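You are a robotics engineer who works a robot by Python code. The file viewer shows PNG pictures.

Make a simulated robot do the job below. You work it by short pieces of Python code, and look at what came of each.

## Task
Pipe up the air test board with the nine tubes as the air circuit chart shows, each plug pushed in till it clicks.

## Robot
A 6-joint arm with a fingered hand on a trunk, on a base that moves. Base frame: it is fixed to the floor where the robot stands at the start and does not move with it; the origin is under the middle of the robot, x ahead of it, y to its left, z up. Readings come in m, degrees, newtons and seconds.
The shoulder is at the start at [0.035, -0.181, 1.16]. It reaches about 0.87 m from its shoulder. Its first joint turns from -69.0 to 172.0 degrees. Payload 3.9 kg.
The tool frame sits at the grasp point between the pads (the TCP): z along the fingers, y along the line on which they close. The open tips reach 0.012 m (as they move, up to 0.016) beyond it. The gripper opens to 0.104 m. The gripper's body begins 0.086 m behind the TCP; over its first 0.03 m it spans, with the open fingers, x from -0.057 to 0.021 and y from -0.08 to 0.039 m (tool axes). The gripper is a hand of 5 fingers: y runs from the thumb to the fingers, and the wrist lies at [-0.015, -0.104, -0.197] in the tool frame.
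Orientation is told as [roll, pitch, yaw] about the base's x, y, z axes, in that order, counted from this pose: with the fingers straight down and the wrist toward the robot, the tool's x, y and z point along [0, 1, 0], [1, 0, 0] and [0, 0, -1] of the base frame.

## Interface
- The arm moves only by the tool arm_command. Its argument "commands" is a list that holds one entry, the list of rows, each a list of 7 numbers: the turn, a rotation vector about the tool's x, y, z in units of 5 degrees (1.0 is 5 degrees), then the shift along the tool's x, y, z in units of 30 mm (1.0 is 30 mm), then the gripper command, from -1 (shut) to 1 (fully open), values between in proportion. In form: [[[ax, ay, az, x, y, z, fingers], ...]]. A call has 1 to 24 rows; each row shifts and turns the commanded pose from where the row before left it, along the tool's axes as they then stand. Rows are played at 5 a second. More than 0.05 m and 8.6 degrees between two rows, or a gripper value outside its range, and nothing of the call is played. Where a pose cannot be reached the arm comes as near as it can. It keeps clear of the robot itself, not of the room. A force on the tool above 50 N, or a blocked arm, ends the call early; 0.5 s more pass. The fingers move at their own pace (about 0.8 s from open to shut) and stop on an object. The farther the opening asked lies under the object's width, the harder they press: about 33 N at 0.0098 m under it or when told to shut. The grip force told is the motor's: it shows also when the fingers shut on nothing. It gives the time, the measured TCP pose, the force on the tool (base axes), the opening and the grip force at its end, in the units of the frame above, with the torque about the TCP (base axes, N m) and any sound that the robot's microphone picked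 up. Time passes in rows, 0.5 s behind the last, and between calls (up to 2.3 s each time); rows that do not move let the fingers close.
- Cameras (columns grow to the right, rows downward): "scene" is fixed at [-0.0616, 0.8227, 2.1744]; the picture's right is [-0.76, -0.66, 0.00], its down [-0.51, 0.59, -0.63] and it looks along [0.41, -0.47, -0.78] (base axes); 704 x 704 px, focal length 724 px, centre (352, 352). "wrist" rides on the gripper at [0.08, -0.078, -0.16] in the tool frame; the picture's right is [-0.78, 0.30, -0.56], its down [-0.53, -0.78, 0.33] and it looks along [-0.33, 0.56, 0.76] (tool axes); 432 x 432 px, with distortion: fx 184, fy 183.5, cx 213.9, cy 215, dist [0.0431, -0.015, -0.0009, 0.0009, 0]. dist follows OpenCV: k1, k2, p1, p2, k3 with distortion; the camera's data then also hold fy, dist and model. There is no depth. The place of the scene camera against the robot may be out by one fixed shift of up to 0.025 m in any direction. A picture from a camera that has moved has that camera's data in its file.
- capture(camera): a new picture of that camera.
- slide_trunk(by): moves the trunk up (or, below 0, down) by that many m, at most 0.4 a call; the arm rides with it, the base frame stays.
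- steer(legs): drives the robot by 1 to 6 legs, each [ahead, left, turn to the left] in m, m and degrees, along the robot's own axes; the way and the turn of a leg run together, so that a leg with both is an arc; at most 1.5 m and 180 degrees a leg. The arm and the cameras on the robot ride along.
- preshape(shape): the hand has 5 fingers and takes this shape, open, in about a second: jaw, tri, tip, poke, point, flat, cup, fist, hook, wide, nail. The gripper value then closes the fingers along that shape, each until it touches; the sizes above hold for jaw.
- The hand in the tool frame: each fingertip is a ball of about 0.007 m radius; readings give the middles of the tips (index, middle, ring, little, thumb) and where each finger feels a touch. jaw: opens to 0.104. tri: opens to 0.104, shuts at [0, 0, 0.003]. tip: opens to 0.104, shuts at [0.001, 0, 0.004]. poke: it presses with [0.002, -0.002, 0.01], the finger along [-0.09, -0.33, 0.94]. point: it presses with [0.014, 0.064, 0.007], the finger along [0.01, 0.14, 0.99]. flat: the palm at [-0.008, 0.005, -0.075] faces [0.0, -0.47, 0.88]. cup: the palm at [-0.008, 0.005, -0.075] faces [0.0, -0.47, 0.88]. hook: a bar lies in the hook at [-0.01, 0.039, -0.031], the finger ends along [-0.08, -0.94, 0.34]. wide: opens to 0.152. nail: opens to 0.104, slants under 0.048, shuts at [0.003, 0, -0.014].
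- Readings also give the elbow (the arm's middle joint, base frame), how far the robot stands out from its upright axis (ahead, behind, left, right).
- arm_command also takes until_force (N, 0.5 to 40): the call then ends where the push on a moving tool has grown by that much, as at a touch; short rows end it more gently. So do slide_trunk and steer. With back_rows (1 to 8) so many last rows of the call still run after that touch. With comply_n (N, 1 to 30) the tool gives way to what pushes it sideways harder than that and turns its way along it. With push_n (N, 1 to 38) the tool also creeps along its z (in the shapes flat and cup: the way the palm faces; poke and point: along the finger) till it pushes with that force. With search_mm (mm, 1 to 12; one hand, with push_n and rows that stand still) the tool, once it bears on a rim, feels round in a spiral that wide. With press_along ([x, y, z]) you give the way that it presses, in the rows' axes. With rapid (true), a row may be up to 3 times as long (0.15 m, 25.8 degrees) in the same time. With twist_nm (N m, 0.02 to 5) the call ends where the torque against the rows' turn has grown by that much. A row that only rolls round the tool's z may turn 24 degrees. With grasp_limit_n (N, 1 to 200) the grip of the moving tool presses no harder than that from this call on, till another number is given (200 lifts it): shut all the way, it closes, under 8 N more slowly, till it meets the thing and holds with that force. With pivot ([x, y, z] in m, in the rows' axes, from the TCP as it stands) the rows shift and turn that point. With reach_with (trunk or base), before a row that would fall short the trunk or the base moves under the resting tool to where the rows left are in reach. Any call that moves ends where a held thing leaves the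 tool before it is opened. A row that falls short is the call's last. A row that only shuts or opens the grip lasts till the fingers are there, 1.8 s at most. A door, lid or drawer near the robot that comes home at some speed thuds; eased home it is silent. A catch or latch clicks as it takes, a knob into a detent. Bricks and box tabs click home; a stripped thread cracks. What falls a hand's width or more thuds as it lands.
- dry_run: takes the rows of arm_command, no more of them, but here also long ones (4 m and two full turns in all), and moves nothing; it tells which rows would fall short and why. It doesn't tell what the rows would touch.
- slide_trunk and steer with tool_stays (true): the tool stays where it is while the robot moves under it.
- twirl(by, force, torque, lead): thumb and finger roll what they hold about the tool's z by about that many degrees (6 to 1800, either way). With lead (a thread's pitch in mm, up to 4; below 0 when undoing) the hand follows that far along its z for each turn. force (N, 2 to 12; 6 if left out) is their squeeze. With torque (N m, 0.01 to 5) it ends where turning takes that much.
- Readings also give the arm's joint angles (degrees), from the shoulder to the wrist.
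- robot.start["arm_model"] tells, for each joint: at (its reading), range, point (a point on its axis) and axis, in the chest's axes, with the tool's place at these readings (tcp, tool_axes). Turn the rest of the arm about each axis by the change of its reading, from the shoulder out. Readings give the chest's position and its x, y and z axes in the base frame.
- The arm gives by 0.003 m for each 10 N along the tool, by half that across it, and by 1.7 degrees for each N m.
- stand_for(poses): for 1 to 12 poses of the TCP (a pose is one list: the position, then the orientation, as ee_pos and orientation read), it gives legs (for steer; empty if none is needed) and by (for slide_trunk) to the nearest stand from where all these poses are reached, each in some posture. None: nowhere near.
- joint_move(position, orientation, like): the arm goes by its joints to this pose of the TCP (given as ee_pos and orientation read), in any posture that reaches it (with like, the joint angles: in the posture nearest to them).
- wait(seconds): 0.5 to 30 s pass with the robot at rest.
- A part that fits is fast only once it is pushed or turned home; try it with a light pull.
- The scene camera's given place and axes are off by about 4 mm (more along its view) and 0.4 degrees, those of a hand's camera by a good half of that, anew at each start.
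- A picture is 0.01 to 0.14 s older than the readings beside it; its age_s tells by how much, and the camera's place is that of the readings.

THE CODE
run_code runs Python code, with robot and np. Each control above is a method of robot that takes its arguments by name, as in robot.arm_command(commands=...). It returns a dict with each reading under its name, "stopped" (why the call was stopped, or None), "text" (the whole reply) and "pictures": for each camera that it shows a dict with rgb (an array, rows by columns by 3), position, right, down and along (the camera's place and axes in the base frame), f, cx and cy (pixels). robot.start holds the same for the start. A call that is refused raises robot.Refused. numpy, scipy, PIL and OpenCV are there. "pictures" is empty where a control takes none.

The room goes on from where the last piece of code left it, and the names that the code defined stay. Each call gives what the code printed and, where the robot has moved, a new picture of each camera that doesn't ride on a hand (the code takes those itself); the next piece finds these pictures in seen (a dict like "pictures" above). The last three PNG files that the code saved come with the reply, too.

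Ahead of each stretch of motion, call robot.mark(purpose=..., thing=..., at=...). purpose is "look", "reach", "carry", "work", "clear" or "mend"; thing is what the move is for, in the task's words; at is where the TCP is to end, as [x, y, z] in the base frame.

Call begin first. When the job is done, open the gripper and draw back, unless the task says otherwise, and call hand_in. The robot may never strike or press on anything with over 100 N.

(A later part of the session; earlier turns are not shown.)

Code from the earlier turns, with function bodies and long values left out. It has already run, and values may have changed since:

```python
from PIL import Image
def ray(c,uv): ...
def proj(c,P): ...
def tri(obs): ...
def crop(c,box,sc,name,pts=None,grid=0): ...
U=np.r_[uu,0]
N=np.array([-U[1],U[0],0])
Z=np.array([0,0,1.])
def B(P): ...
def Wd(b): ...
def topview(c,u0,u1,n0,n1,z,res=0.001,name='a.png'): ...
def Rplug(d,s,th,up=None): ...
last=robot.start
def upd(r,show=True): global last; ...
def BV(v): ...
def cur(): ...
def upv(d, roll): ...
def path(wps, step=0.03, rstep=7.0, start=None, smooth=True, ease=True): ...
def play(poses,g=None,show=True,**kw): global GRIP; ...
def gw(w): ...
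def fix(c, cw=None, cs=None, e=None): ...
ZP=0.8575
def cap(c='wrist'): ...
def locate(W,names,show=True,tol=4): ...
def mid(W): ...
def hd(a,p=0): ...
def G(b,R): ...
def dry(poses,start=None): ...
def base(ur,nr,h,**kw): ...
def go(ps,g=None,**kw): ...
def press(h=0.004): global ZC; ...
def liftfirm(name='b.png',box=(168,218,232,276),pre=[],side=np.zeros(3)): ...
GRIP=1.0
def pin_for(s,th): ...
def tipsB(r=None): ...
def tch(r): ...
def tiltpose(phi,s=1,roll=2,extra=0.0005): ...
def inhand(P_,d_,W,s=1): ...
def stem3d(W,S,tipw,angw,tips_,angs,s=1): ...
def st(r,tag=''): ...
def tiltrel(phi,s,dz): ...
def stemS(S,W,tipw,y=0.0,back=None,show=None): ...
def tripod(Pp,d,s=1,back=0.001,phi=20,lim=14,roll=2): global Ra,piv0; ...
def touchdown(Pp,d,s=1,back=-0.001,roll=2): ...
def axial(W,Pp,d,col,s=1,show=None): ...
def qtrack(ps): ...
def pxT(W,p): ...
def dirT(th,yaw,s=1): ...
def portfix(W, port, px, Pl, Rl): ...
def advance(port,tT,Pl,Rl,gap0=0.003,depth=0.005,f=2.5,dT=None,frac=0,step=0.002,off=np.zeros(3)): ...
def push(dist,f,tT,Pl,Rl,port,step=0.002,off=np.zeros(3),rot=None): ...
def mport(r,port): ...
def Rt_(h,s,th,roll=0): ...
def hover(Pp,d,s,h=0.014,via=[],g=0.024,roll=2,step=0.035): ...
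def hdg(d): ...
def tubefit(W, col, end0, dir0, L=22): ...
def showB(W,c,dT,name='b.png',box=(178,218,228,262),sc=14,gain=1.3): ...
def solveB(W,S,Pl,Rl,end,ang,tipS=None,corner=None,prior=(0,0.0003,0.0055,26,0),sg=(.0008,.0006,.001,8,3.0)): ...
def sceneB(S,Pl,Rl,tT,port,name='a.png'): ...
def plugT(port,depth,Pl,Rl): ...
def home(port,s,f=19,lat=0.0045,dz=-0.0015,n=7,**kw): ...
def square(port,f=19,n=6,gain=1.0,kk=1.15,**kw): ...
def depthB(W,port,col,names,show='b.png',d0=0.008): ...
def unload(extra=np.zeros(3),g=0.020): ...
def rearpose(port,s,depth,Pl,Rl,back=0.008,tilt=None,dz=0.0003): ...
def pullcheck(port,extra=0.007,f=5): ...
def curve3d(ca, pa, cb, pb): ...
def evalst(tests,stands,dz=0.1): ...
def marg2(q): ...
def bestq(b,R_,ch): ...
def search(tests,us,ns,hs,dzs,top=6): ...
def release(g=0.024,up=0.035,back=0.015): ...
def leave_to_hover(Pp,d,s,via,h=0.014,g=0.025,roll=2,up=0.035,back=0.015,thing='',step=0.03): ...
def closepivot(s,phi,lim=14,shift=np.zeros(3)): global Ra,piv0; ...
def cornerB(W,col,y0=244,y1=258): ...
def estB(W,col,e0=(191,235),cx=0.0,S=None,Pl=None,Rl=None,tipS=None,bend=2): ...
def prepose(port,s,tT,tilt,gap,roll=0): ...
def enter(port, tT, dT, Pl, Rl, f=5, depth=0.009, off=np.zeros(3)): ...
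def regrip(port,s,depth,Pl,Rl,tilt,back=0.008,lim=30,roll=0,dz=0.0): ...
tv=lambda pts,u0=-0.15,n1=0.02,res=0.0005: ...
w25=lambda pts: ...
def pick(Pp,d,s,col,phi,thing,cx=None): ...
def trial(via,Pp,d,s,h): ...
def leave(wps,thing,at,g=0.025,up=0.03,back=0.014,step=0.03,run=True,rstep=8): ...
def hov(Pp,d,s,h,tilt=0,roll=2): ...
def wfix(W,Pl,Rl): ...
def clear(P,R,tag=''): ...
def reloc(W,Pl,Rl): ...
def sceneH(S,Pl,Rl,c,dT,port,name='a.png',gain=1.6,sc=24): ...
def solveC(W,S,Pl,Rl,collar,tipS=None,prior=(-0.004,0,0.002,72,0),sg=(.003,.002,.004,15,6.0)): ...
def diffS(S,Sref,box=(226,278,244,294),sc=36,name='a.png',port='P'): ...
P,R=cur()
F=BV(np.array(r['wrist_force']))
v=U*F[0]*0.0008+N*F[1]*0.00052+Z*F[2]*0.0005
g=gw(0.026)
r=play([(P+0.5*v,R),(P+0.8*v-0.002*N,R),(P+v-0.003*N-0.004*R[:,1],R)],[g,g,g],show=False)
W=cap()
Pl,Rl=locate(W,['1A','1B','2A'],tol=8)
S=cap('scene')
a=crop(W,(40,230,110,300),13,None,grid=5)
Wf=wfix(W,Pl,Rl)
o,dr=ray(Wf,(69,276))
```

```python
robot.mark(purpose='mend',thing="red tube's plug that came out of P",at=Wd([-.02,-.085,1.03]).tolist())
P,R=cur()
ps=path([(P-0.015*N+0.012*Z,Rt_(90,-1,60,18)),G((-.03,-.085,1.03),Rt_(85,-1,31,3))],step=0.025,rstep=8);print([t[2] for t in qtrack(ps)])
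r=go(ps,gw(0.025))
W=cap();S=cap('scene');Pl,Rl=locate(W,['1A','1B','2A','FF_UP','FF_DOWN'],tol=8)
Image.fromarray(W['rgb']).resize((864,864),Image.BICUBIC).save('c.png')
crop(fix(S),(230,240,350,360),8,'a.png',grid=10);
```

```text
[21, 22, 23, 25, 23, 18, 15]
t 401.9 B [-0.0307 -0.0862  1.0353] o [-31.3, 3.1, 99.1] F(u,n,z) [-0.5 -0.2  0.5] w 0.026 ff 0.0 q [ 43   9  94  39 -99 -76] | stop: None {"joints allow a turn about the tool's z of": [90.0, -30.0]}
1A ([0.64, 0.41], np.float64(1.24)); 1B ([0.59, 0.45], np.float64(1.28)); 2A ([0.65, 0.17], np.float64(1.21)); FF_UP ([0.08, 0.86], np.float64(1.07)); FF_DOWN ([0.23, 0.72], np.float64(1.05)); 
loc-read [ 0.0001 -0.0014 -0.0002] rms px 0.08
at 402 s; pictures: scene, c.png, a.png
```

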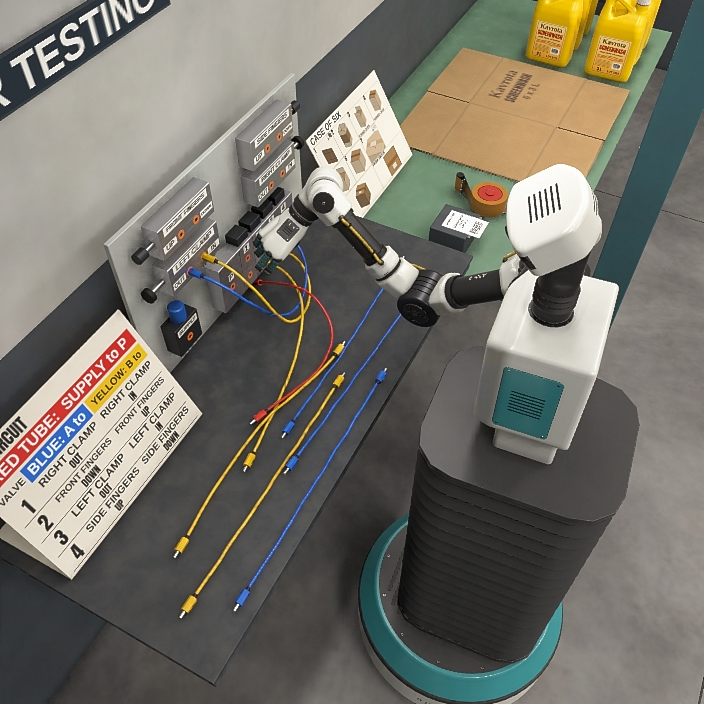

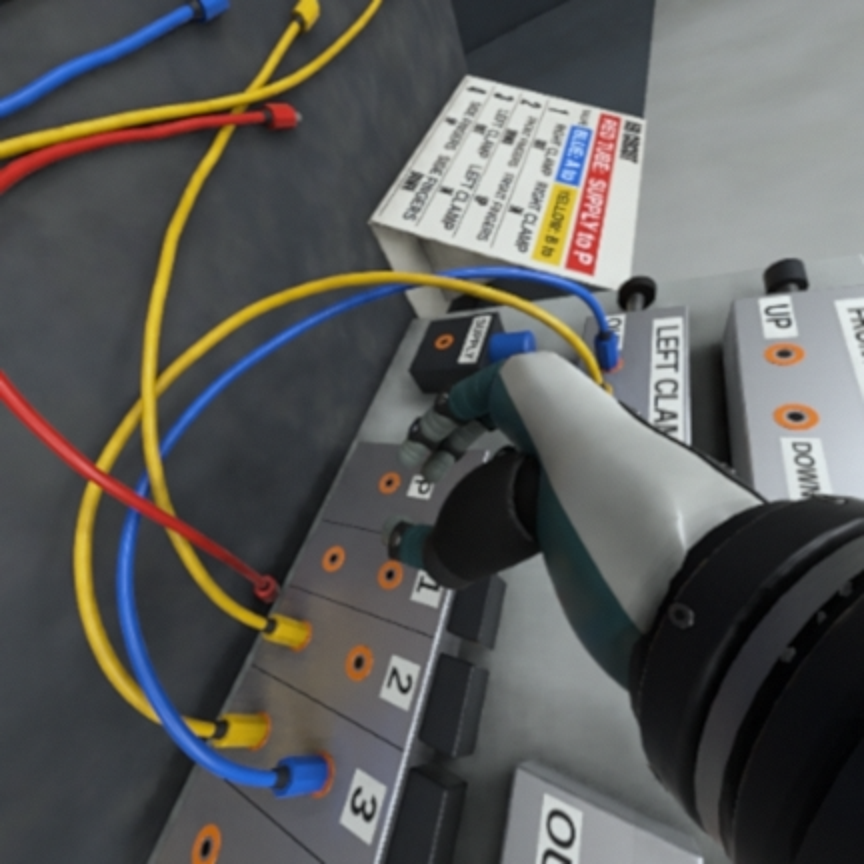

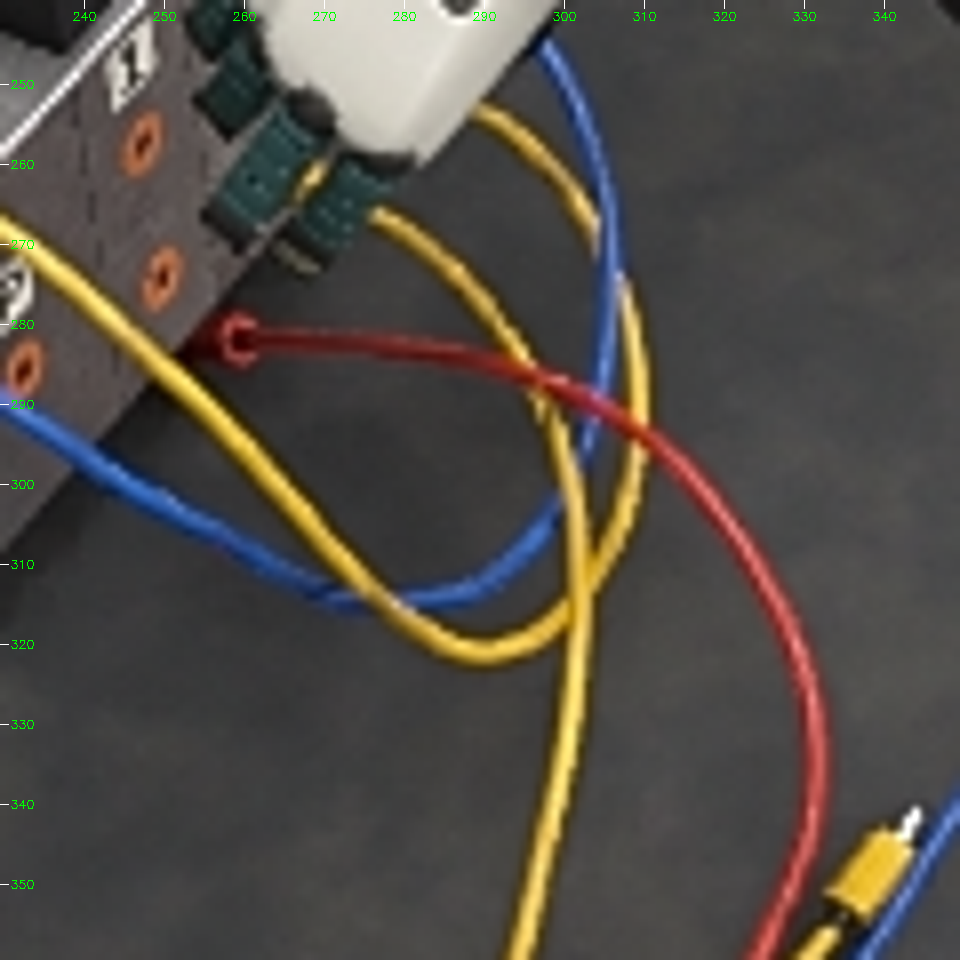

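```python
Wf=wfix(W,Pl,Rl);Sf=fix(S)
crop(Wf,(0,170,160,330),6,'b.png',grid=10)
Pc_,res_=tri([(Wf,(131.5,293)),(Sf,(259.7,281.8))]);print('collar',np.round(B(Pc_),4),res_)
cvR=curve3d(Wf,[(122,286),(110,278),(98,270),(85,262),(70,253),(50,239),(25,217),(3,191)],Sf,[(261,281.8),(275,282.5),(288,284.5),(300,288),(310,294),(319,303),(326,315),(331,330),(331,340)])
print('y2');cvY=curve3d(Wf,[(128,311),(110,297),(92,275),(80,250),(74,215),(76,175),(85,125)],Sf,[(272,265),(281,268.5),(290,277),(297,289),(301,303),(302,318),(300,338),(295,358),(288,380),(280,402)])
print('b1');cvB=curve3d(Wf,[(130,388),(100,380),(75,350),(63,310),(65,265),(80,228),(110,192),(160,160)],Sf,[(284,235),(293,240),(300,249),(305,263),(305,280),(303,295),(297,305),(287,313),(274,314),(262,310),(245,299),(230,290)])
```

```text
collar [0.035  0.0002 0.8713] [np.float64(4.65812384561684e-05), np.float64(4.6581238455882596e-05)]
[ 0.03  -0.042  0.893] 0.1
[ 0.027 -0.076  0.908] 0.1
[ 0.024 -0.102  0.917] 0.3
[ 0.021 -0.123  0.922] 0.1
[ 0.019 -0.14   0.922] 0.0
[ 0.015 -0.161  0.921] 0.2
[ 0.007 -0.185  0.916] 0.1
[-0.005 -0.206  0.907] 0.0
y2
[ 0.054 -0.041  0.926] 0.1
[ 0.045 -0.075  0.926] 0.2
[ 0.03  -0.105  0.918] 0.2
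[ 0.012 -0.128  0.909] 0.2
[-0.017 -0.152  0.904] 0.0
[-0.055 -0.175  0.901] 0.1
[-0.113 -0.199  0.891] 0.1
b1
[ 0.109 -0.045  0.981] 0.1
[ 0.105 -0.073  0.968] 0.2
[ 0.09  -0.099  0.95 ] 0.2
[0.109 0.037 0.667] 0.3
[ 0.03  -0.132  0.911] 0.0
[-0.01  -0.137  0.898] 0.3
[-0.032 -0.171  0.981] 0.0
[-0.11  -0.14   0.964] 0.2
at 402 s; pictures: b.png
```

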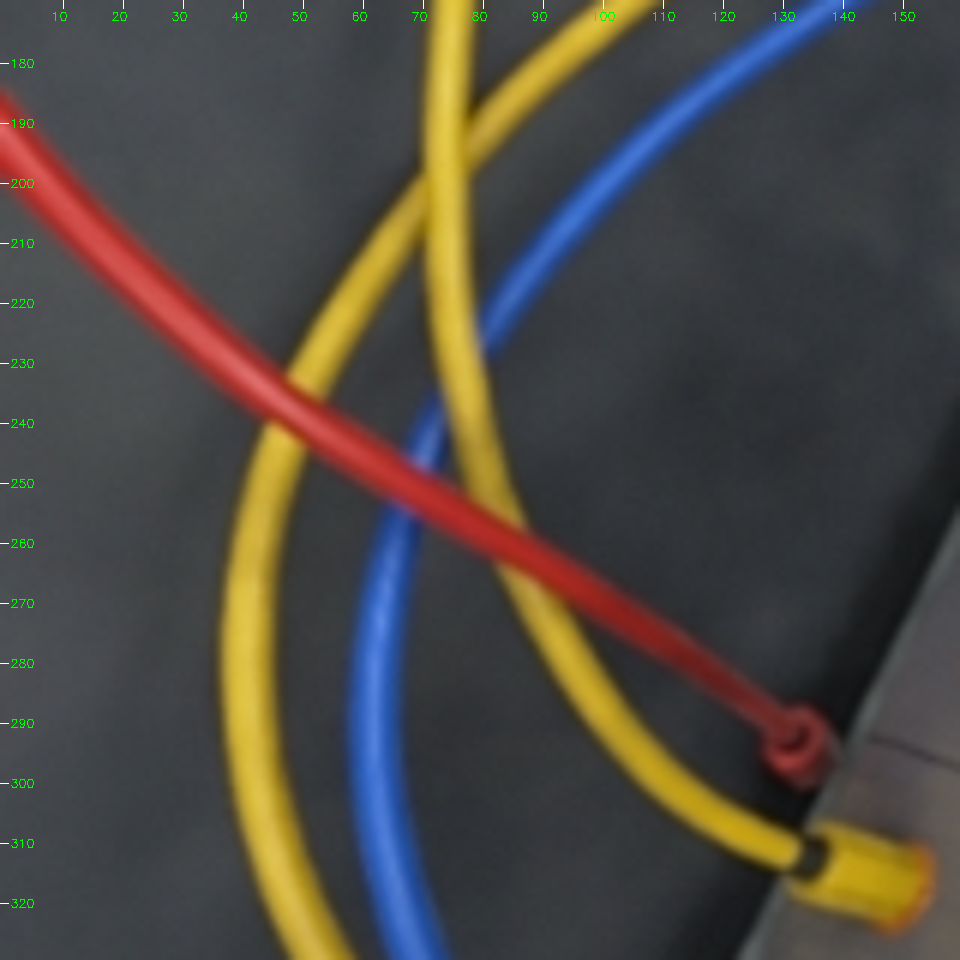

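```python
Pt_=Wd([.002,-.194,.9125]);dt_=hd(62,19)
Rg=Rplug(dt_,-1,0,upv(dt_,0));cg=np.array([0,-0.0005,0.003]);Pg=Pt_-Rg@cg;clear(Pg,Rg)
PIN=cg.copy()
wA=[(Pg-Rg[:,2]*0.07,Rg),(Pg-Rg[:,2]*0.022,Rg)]
wB=[(Pg,Rg),G((-.012,-.225,.93),Rt_(62,-1,20)),G((-.035,-.275,1.03),Rt_(60,-1,22)),G((-.045,-.285,1.055),Rt_(50,-1,22)),G((-.01,-.27,.98),Rt_(20,-1,15)),G((.04,-.24,.90),Rt_(6,-1,5)),G((.055,-.232,.866),Rt_(4,-1,0))]
ps=path(wA+wB,step=0.03,rstep=7);print([(t[2],t[0][1],t[0][2]) for t in qtrack(ps)]);print(dry(ps)[:200])
topview(fix(S),-0.50,0.40,-0.40,0.0,ZP,0.00075,'a.png');
```

```text
{'knuckle': [-0.002, -0.154, 0.97], 'thumb': [0.018, -0.203, 0.912], 'thumb2': [0.027, -0.215, 0.932], 'thumbbase': [0.045, -0.24, 0.972], 'cam': [0.01, -0.344, 1.041], 'wrist': [0.069, -0.288, 1.106], 'mid': [-0.011, -0.177, 0.914], 'fingerside': [-0.026, -0.163, 1.026]}
[(15, 10, 99), (14, 11, 105), (14, 12, 111), (14, 13, 117), (15, 14, 120), (18, 14, 120), (22, 14, 116), (23, 14, 117), (21, 12, 122), (16, 10, 127), (10, 9, 132), (4, 6, 136), (0, 1, 139), (0, -9, 139), (0, -13, 138), (0, -13, 136), (4, -13, 134), (8, -12, 132), (12, -10, 129), (16, -4, 127), (20, 2, 124), (24, 7, 120), (28, 12, 116), (29, 14, 114)]
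would fall short: row 13, 14 (row 13: joint 5 at its end (1 is at the shoulder); short by 0.01 m and 1.0 degrees; another posture of the arm reaches the last pose; with reach_with the robot looks for
at 402 s; pictures: scene, a.png
```

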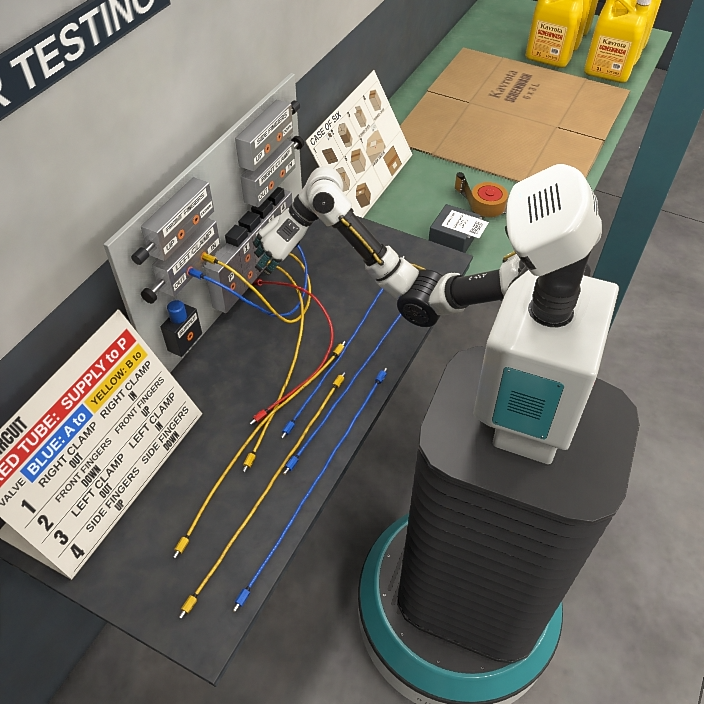

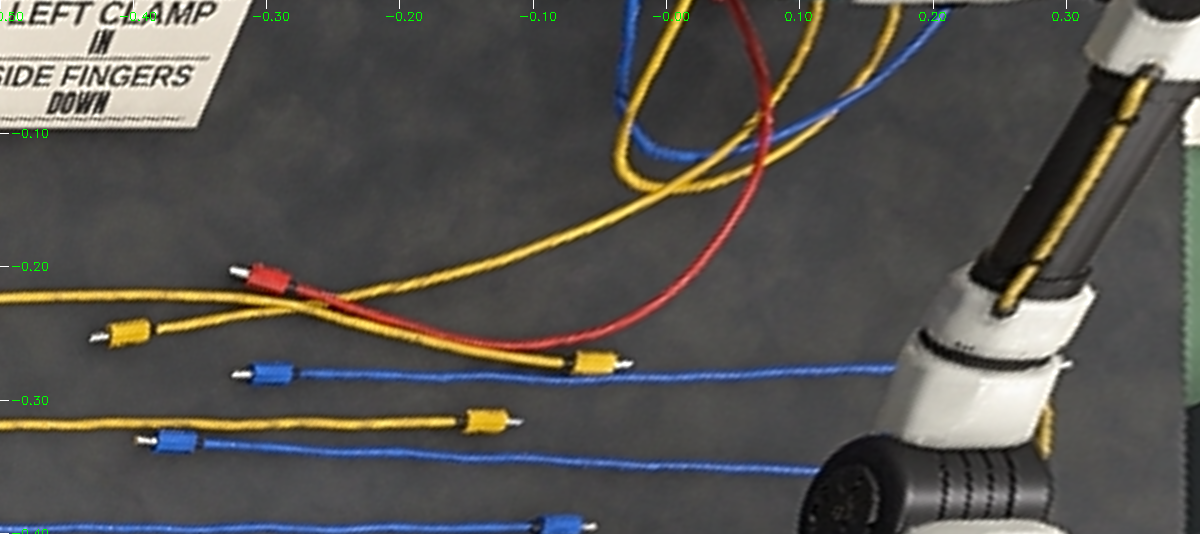

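```python
for nm,wB in {'a':[(Pg,Rg),G((-.008,-.222,.93),Rt_(60,-1,22)),G((-.018,-.25,1.0),Rt_(50,-1,28)),G((-.015,-.26,1.035),Rt_(38,-1,30)),G((.0,-.26,.98),Rt_(18,-1,20)),G((.04,-.24,.90),Rt_(6,-1,6)),G((.055,-.232,.866),Rt_(4,-1,0))],
 'b':[(Pg,Rg),G((-.008,-.222,.93),Rt_(60,-1,22)),G((-.018,-.25,1.0),Rt_(50,-1,20,-12)),G((-.015,-.26,1.035),Rt_(38,-1,20,-15)),G((.0,-.26,.98),Rt_(18,-1,15,-8)),G((.04,-.24,.90),Rt_(6,-1,6)),G((.055,-.232,.866),Rt_(4,-1,0))]}.items():
    ps=path(wA+wB,step=0.03,rstep=7);print(nm,[(t[2],t[0][1],t[0][2],t[0][4]) for t in qtrack(ps)]);print(dry(ps)[:100])
```

```text
a [(15, 10, 99, -99), (14, 11, 105, -100), (14, 12, 111, -100), (14, 13, 117, -101), (15, 14, 121, -100), (18, 14, 120, -96), (22, 14, 116, -92), (24, 13, 118, -91), (19, 9, 124, -93), (14, 4, 129, -98), (10, -3, 133, -103), (9, -11, 134, -105), (5, -17, 134, -104), (6, -17, 132, -102), (7, -16, 130, -100), (9, -13, 128, -98), (15, -7, 126, -97), (21, 0, 123, -94), (24, 6, 120, -90), (28, 12, 116, -84), (29, 14, 114, -81)]
would fall short: row 12, 13, 14 (row 12: the arm would meet the robot's body; short by 0.012 m and 
b [(15, 10, 99, -99), (14, 11, 105, -100), (14, 12, 111, -100), (14, 13, 117, -101), (15, 14, 120, -100), (18, 14, 120, -96), (22, 14, 116, -92), (24, 13, 118, -91), (20, 12, 124, -92), (13, 14, 130, -90), (8, 16, 136, -88), (4, 13, 140, -91), (2, 6, 142, -94), (4, 0, 140, -97), (7, -5, 137, -96), (11, -7, 133, -94), (14, -3, 129, -93), (19, 2, 125, -91), (24, 6, 120, -89), (28, 12, 116, -84), (29, 14, 114, -81)]
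would fall short: row 17, 18, 19 (row 17: the arm would meet the robot's body; short by 0.017 m and
at 402 s; pictures: scene
```

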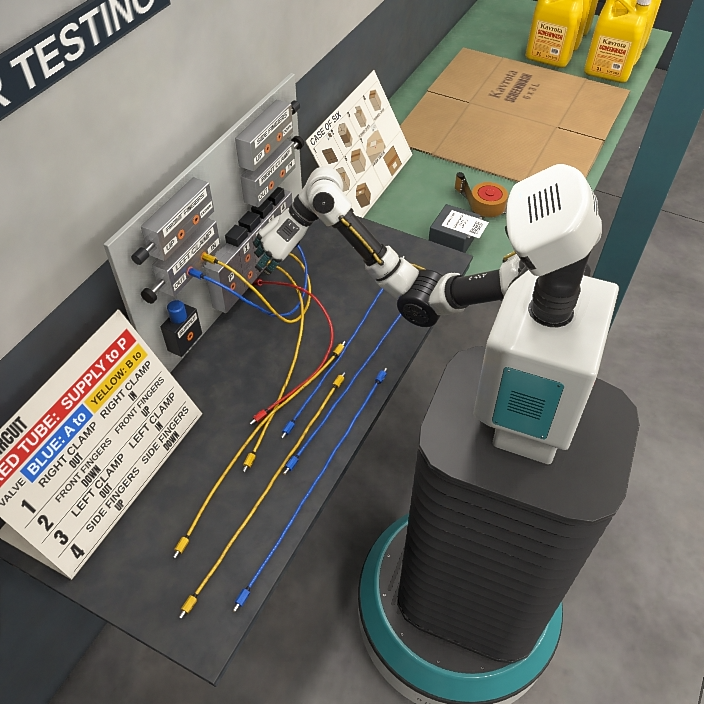

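```python
tests={'pinch':((.002,-.194,.915),Rt_(62,-1,19)),'hi':((-.015,-.26,1.035),Rt_(40,-1,20)),'mid':((0,-.26,.98),Rt_(18,-1,15)),'lay':((.055,-.232,.87),Rt_(4,-1,0)),'pk':((.255,-.215,.895),Rt_(5,-1,0,2)),'pkup':((.23,-.2,.97),Rt_(20,-1,25,2)),'Pup':((-.03,-.08,1.03),Rt_(80,-1,28,0)),'P':((-.07,-.02,.955),Rt_(90,-1,38,0))}
o=search(tests,[-.25,-.22,-.19,-.16],[-.80,-.77,-.745,-.72],[5,9,13],[0.1,0.15,0.185],top=10)
```

```text
['pinch', 'hi', 'mid', 'lay', 'pk', 'pkup', 'Pup', 'P']
(np.float64(14.5), -0.19, -0.77, 13, 0.185, [34, 14, 20, 33, 32, 33, 31, 16])
(np.float64(14.4), -0.22, -0.77, 9, 0.15, [34, 14, 21, 34, 33, 35, 27, 14])
(np.float64(14.3), -0.22, -0.745, 5, 0.185, [28, 15, 14, 27, 40, 43, 24, 15])
(np.float64(13.8), -0.22, -0.77, 13, 0.185, [39, 13, 22, 38, 30, 29, 33, 14])
(np.float64(13.3), -0.19, -0.77, 9, 0.15, [29, 13, 13, 28, 35, 39, 26, 16])
(np.float64(12.9), -0.16, -0.77, 13, 0.185, [29, 15, 12, 27, 35, 38, 27, 17])
(np.float64(12.7), -0.16, -0.77, 13, 0.15, [30, 12, 12, 29, 30, 34, 28, 23])
(np.float64(12.7), -0.19, -0.745, 9, 0.185, [29, 12, 12, 28, 35, 38, 26, 21])
(np.float64(12.4), -0.22, -0.745, 5, 0.15, [29, 12, 14, 29, 37, 40, 25, 20])
(np.float64(12.1), -0.25, -0.745, 5, 0.15, [34, 12, 19, 34, 35, 36, 25, 21])
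at 402 s; pictures: none, as the robot has not moved
```

```python
o=search(tests,[-.25,-.235,-.22,-.2],[-.785,-.77,-.755],[7,9,11,13],[0.1],top=5)
```

```text
['pinch', 'hi', 'mid', 'lay', 'pk', 'pkup', 'Pup', 'P']
(np.float64(13.1), -0.235, -0.785, 11, 0.1, [34, 13, 16, 37, 26, 25, 24, 17])
(np.float64(13.1), -0.25, -0.785, 11, 0.1, [35, 13, 18, 38, 25, 24, 24, 15])
(np.float64(11.5), -0.22, -0.785, 13, 0.1, [35, 11, 15, 35, 21, 20, 24, 22])
(np.float64(11.4), -0.25, -0.77, 9, 0.1, [34, 11, 16, 36, 26, 26, 22, 21])
(np.float64(11.3), -0.235, -0.785, 13, 0.1, [37, 11, 17, 35, 21, 18, 24, 21])
at 402 s; pictures: none, as the robot has not moved
```

```python
robot.mark(purpose='mend',thing="red tube whose plug lies under the valve block",at=Pg.tolist())
base(-.235,-.778,11,tool_stays=True)
ps=path(wA,step=0.03,rstep=7);print([t[2] for t in qtrack(ps)])
r=go(ps,gw(0.020))
W=cap();S=cap('scene');Pl,Rl=locate(W,['1A','1B','2A','4B','4A','SUP','P'],tol=8);Wf=wfix(W,Pl,Rl)
pts=proj(Wf,np.array([Pt_+dt_*x for x in (-.02,-.01,0,.01,.02)]+list(cvR[3:])))
crop(Wf,(130,180,250,300),8,'b.png',grid=10,pts=pts);Image.fromarray(W['rgb']).resize((864,864),Image.BICUBIC).save('c.png')
```

```text
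t 404.1 B [-0.0283 -0.0861  1.0341] o [-30.9, 3.0, 98.9] F(u,n,z) [-0.4  0.1 -0.2] w 0.026 ff 0.0 q [ 48  23  80  48 -92 -80] | stop: None {}
stand [-0.2409 -0.7745 10.8323]
[23, 23, 24, 26, 28, 30, 33, 34]
t 406.9 B [-0.0043 -0.2026  0.9373] o [-19.0, 0.0, 75.8] F(u,n,z) [-0.2  0.6 -0.3] w 0.0193 ff 0.1 q [ 18  32 107  48 -82 -45] | stop: None {"joints allow a turn about the tool's z of": [180.0, -50.0]}
1A None; 1B None; 2A None; 4B ([1.3, 1.16], np.float64(1.22)); 4A ([-1.24, 0.53], np.float64(0.65)); SUP ([0.22, -0.59], np.float64(0.74)); P None; 
loc-read [0.0006 0.0017 0.0004] rms px 0.91
at 407 s; pictures: scene, b.png, c.png
```

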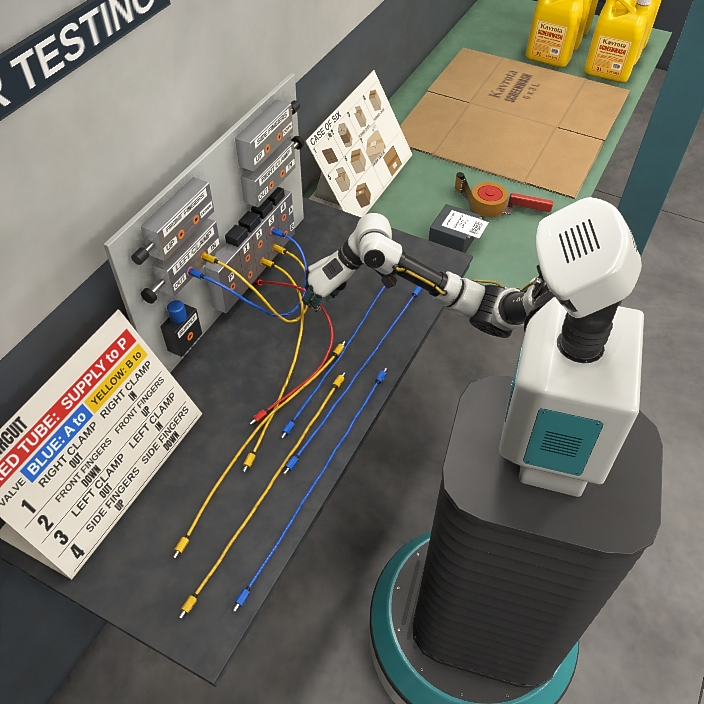

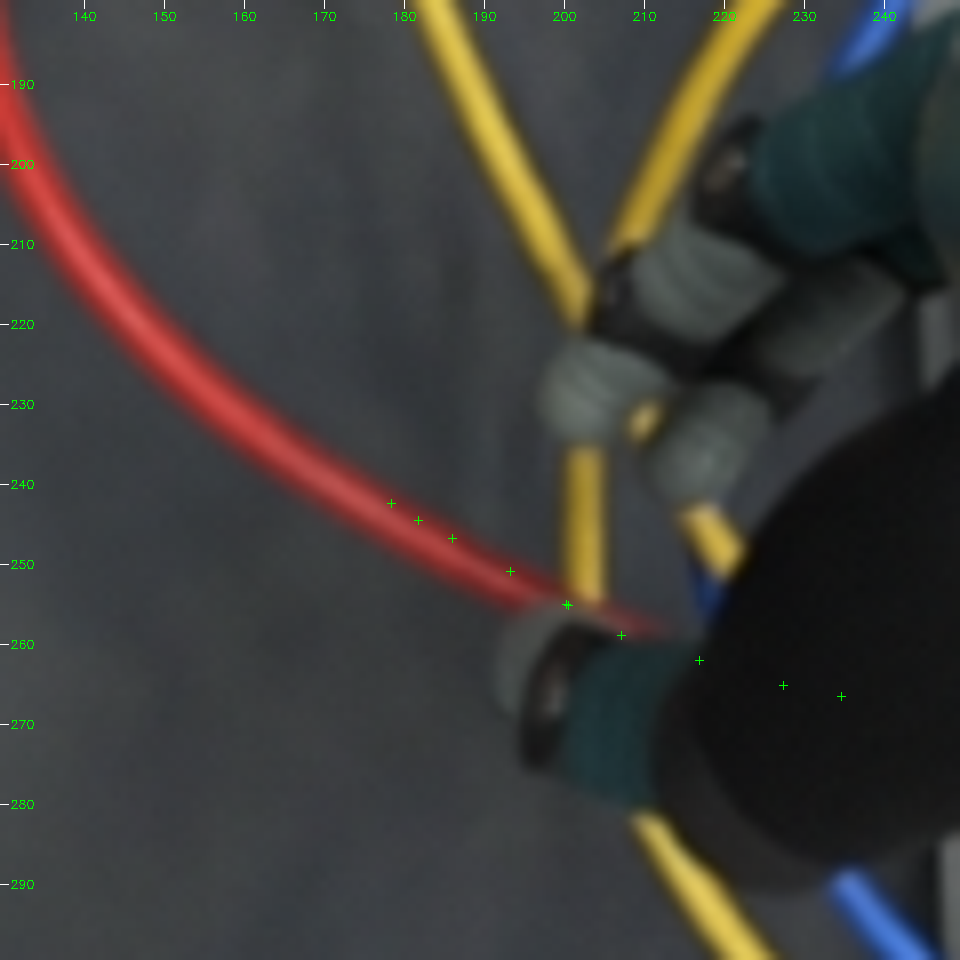

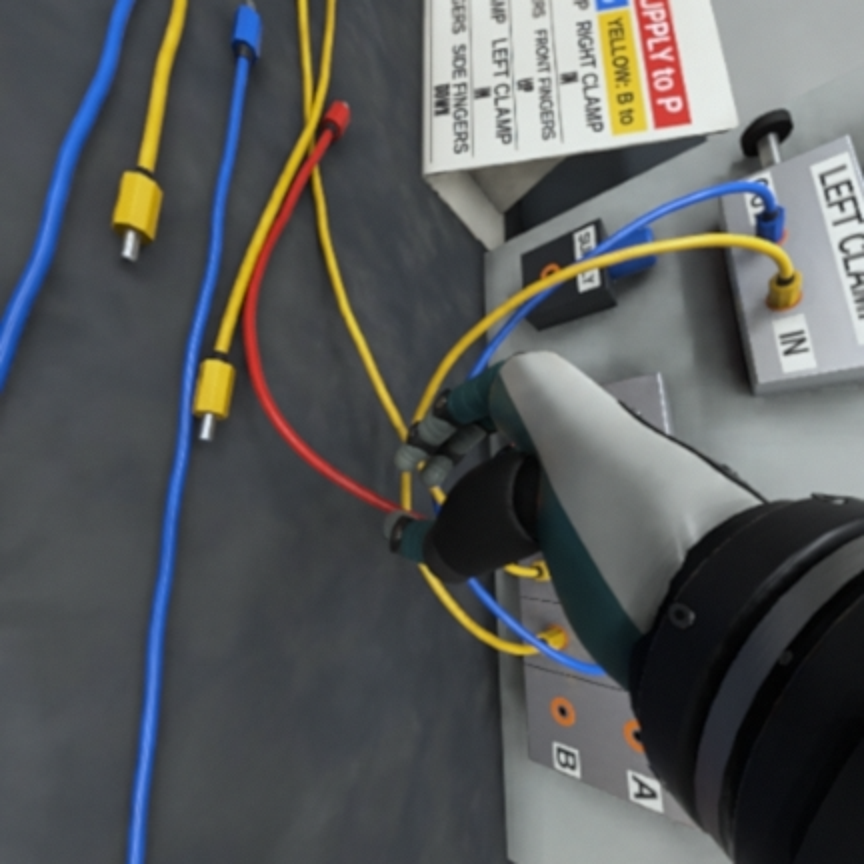

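```python
P,R=cur();Pd=Pg+R@np.array([0,-0.0008,0])
r=play(path([(Pd,Rg)],step=0.01,ease=False)+[(Pd,Rg)],[GRIP]*3+[-1] if False else None,show=False) if False else None
ps=path([(Pd,Rg)],step=0.01,ease=False)
r=play(ps+[(Pd,Rg)],[gw(0.020)]*len(ps)+[-1],grasp_limit_n=6,show=False);st(r,'pinch')
W=cap();crop(W,(150,195,250,295),9,'b.png',grid=10);
```

```text
pinch z 0.9158 w 0.1 ff 5.5 F [-0.1 -0.1  0.1]  
   tips [[10.0, 5.1, 5.5], [-7.9, 5.0, 6.4], [0.3, -13.1, 5.0]] touch [None, None, None]
at 409 s; pictures: scene, b.png
```

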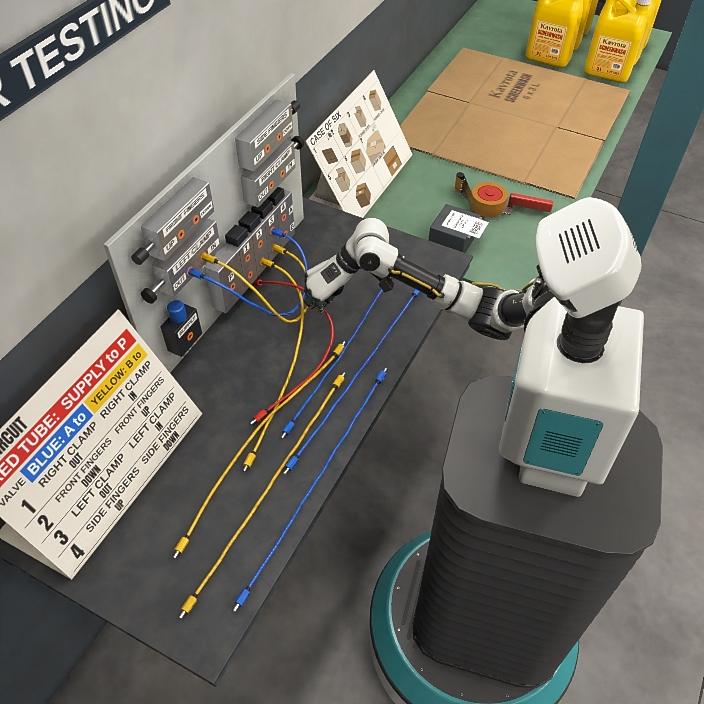

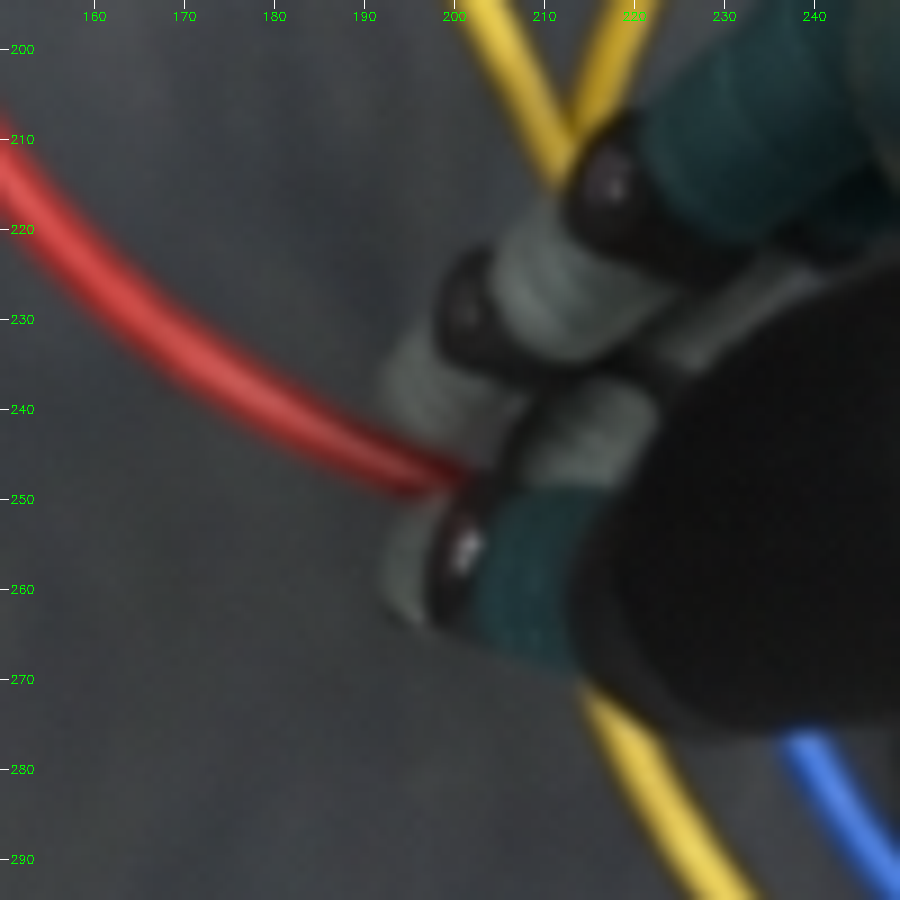

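```python
wB=[G((-.010,-.225,.93),Rt_(60,-1,22)),G((-.022,-.255,1.0),Rt_(52,-1,25)),G((-.025,-.27,1.045),Rt_(42,-1,25))]
ps=path(wB,step=0.02,rstep=6);print([t[2] for t in qtrack(ps)])
r=go(ps,-1,grasp_limit_n=8);st(r)
W=cap();Image.fromarray(W['rgb']).resize((864,864),Image.BICUBIC).save('c.png')
```

```text
[36, 32, 28, 24, 21, 18, 15, 13, 11, 10]
t 411.9 B [-0.0249 -0.2703  1.0483] o [-24.9, -0.3, 55.5] F(u,n,z) [ 0.1 -0.4  1. ] w 0.0001 ff 7.9 q [  20   22  133   22 -104  -23] | stop: None {"joints allow a turn about the tool's z of": [50.0, -30.0]}
 z 1.0483 w 0.1 ff 7.9 F [ 0.1 -0.4  1. ]  
   tips [[10.0, 5.1, 5.5], [-8.1, 6.4, 5.3], [1.2, -9.6, 5.1]] touch [None, None, None]
at 412 s; pictures: scene, c.png
```

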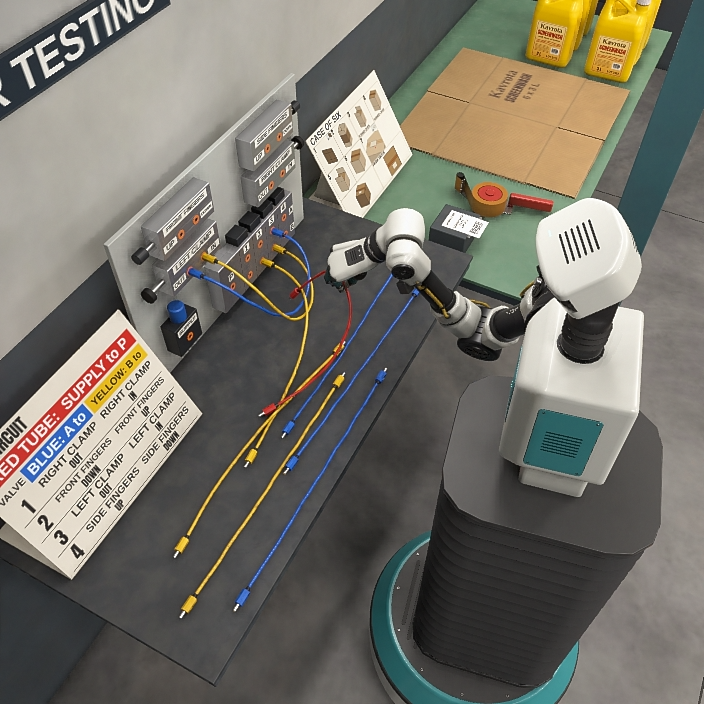

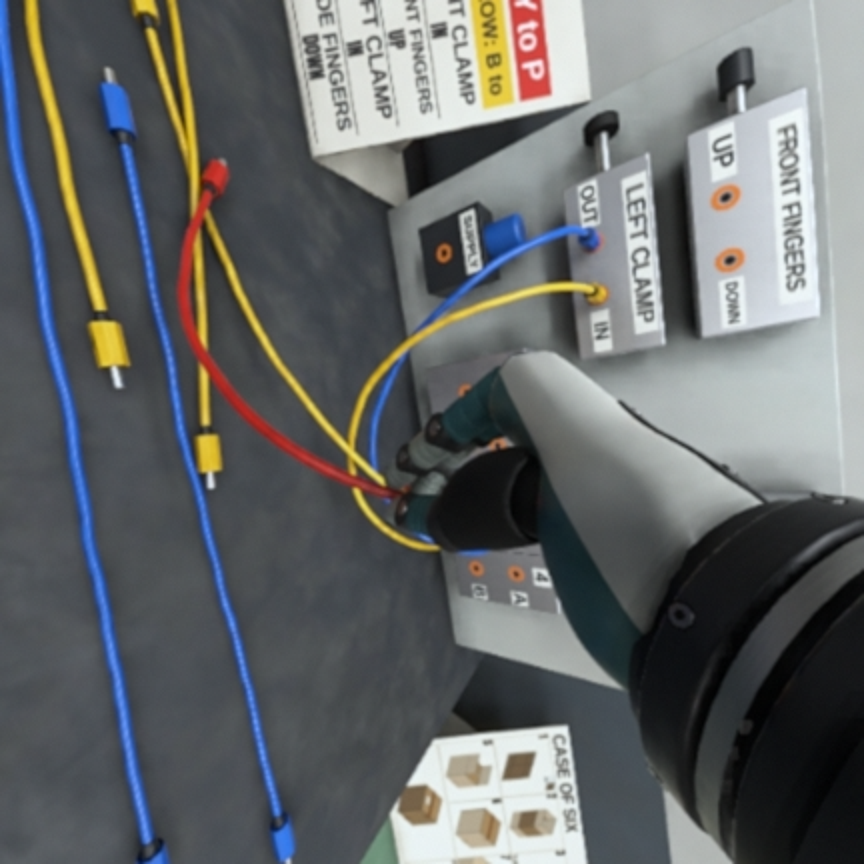

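```python
S=dict(seen['scene']);Sf=fix(S);crop(Sf,(260,245,360,345),9,'a.png',grid=10)
o,dr=ray(Sf,(294,294));P,R=cur()
for z in (.90,.92,.94,.96,.98): p=o+dr*(z-o[2])/dr[2];print(np.round(B(p),3),round(np.linalg.norm(p-P),3))
```

```text
[ 0.016 -0.113  0.9  ] 0.22
[-0.    -0.124  0.92 ] 0.196
[-0.017 -0.134  0.94 ] 0.174
[-0.033 -0.145  0.96 ] 0.153
[-0.049 -0.156  0.98 ] 0.135
at 412 s; pictures: a.png
```

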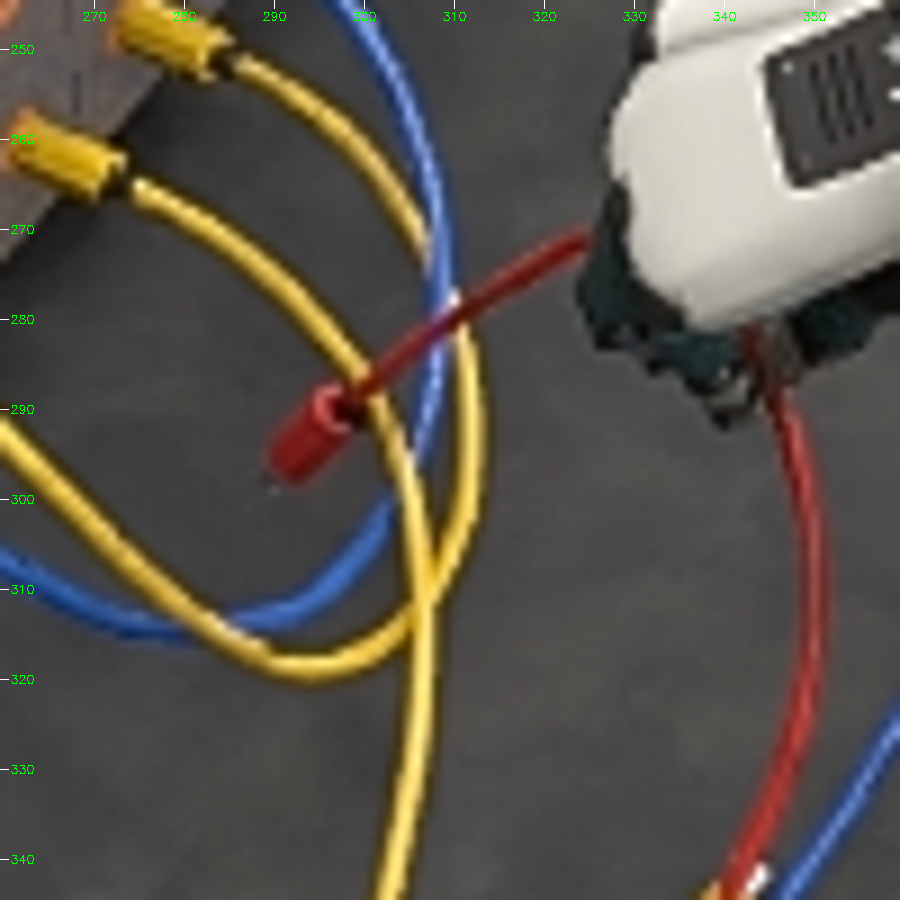

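```python
r=upd(robot.slide_trunk(by=0.07))
ps=path([G((-.035,-.29,1.105),Rt_(22,-1,25))],step=0.02,rstep=6);print([t[2] for t in qtrack(ps)],dry(ps)[:80])
S=cap('scene');Sf=fix(S);crop(Sf,(250,225,390,425),5,'a.png',grid=10);
```

```text
t 413.3 B [-0.0255 -0.2688  1.116 ] o [-25.2, -0.1, 55.6] F(u,n,z) [-0.8 -0.8 -0.8] w 0.0001 ff 7.7 q [  20   20  131   20 -104  -25] | stop: None {}
[10, 8, 7, 7, 7] every row is in reach
fingertips at the last pose, as now bent (base frame): [[0
at 414 s; pictures: scene, a.png
```

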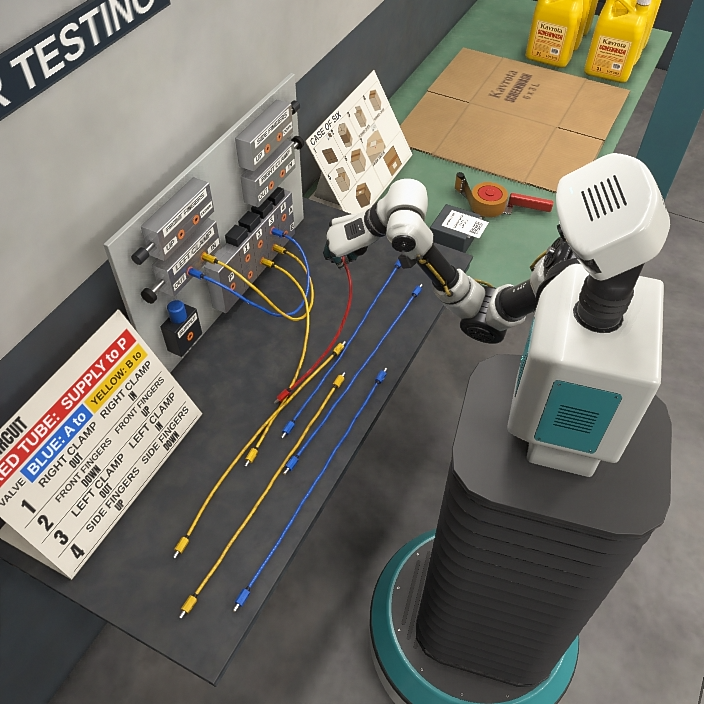

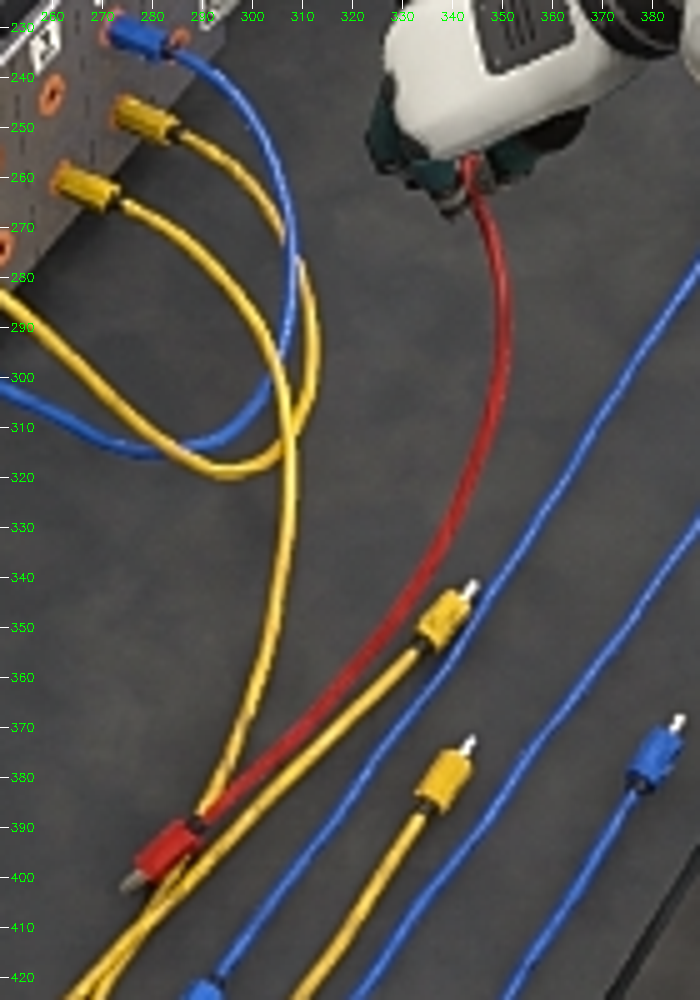

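```python
wB=[G((-.015,-.265,1.06),Rt_(25,-1,25)),G((.01,-.25,.97),Rt_(12,-1,18)),G((.035,-.232,.90),Rt_(6,-1,7)),G((.045,-.228,.867),Rt_(4,-1,0))]
ps=path(wB,step=0.022,rstep=6);print([t[2] for t in qtrack(ps)])
r=go(ps,-1);st(r)
S=cap('scene');topview(fix(S),-0.50,0.40,-0.40,0.0,ZP,0.00075,'a.png');
```

```text
[12, 14, 17, 20, 23, 26, 29, 32, 35, 39, 42, 44, 46, 46]
t 418.8 B [ 0.0438 -0.2284  0.872 ] o [0.3, 0.3, 17.8] F(u,n,z) [-0.7 -1.  -0.4] w 0.0001 ff 7.8 q [  7  24  94  18 -64   9] | stop: None {"joints allow a turn about the tool's z of": [140.0, -100.0]}
 z 0.8720 w 0.1 ff 7.8 F [-0.7 -1.  -0.4]  
   tips [[10.0, 5.1, 5.5], [-8.3, 7.1, 5.9], [-0.2, -10.1, 5.9]] touch [None, None, None]
at 419 s; pictures: scene, a.png
```

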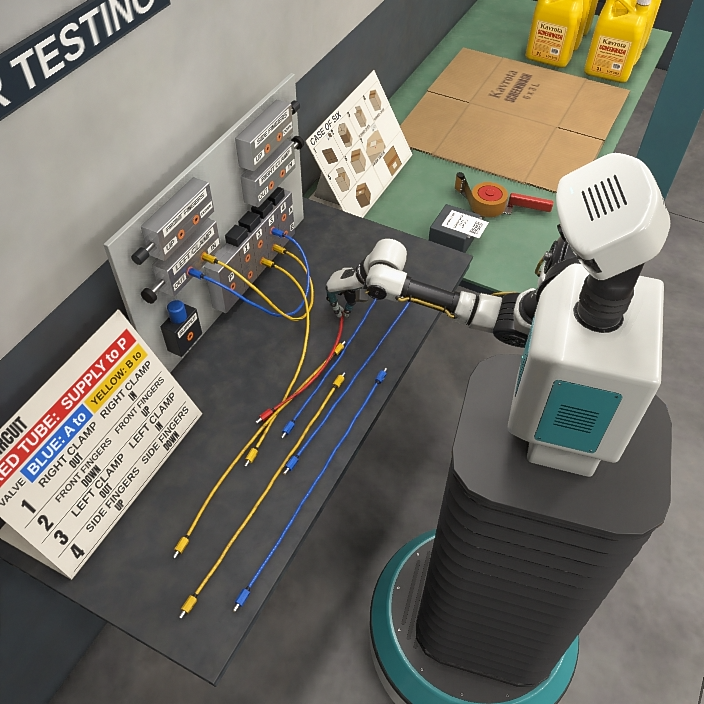

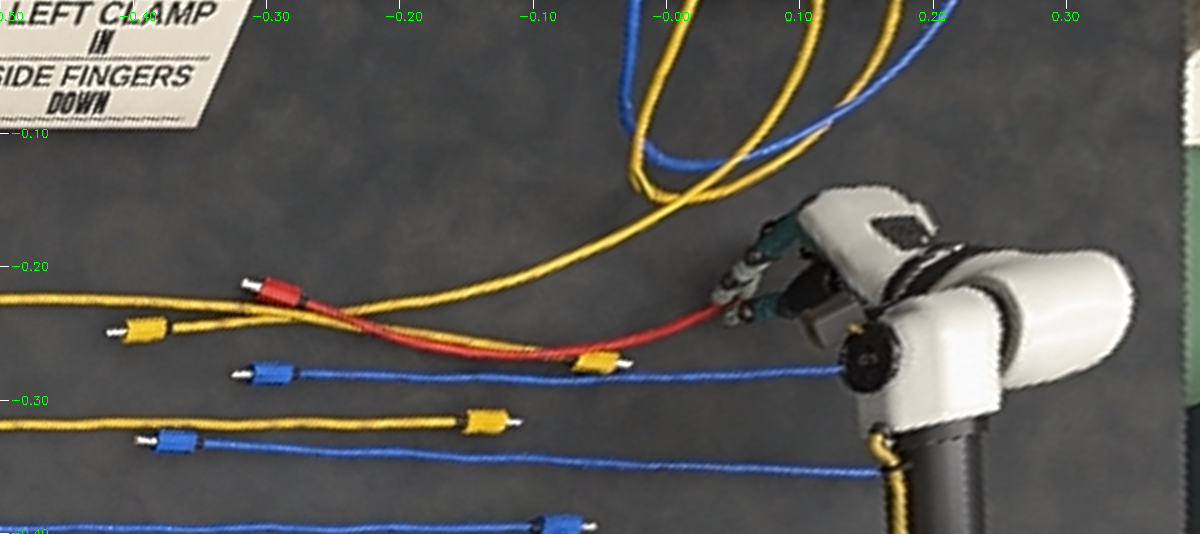

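```python
TH=0;PIN=np.array([0,-.0005,.004])
P,R=cur();Pp=Wd([.265,-.195,ZP]);d=hd(8)
robot.mark(purpose='mend',thing="red tube's right plug",at=Pp.tolist())
ps=[(P,R)]+path([(P+0.03*Z+0.01*U,R),hov(Pp-0.02*U,d,-1,0.055)],step=0.035,rstep=8);print([t[2] for t in qtrack(ps)])
r=go(ps,gw(0.025))
W=cap();S=cap('scene');topview(fix(S),-0.50,0.40,-0.40,0.0,ZP,0.00075,'a.png');topview(fix(W),0.12,0.36,-0.30,-0.10,ZP,0.0003,'b.png');
```

```text
[47, 49, 49, 49, 45, 42, 40, 38, 38]
t 421.7 B [ 0.2459 -0.1944  0.9165] o [-0.2, 1.9, 21.9] F(u,n,z) [ 1.  -0.5 -0.5] w 0.0252 ff 0.0 q [ 20  47  67  53 -59 -16] | stop: None {"joints allow a turn about the tool's z of": [110.0, -30.0]}
at 422 s; pictures: scene, a.png, b.png
```

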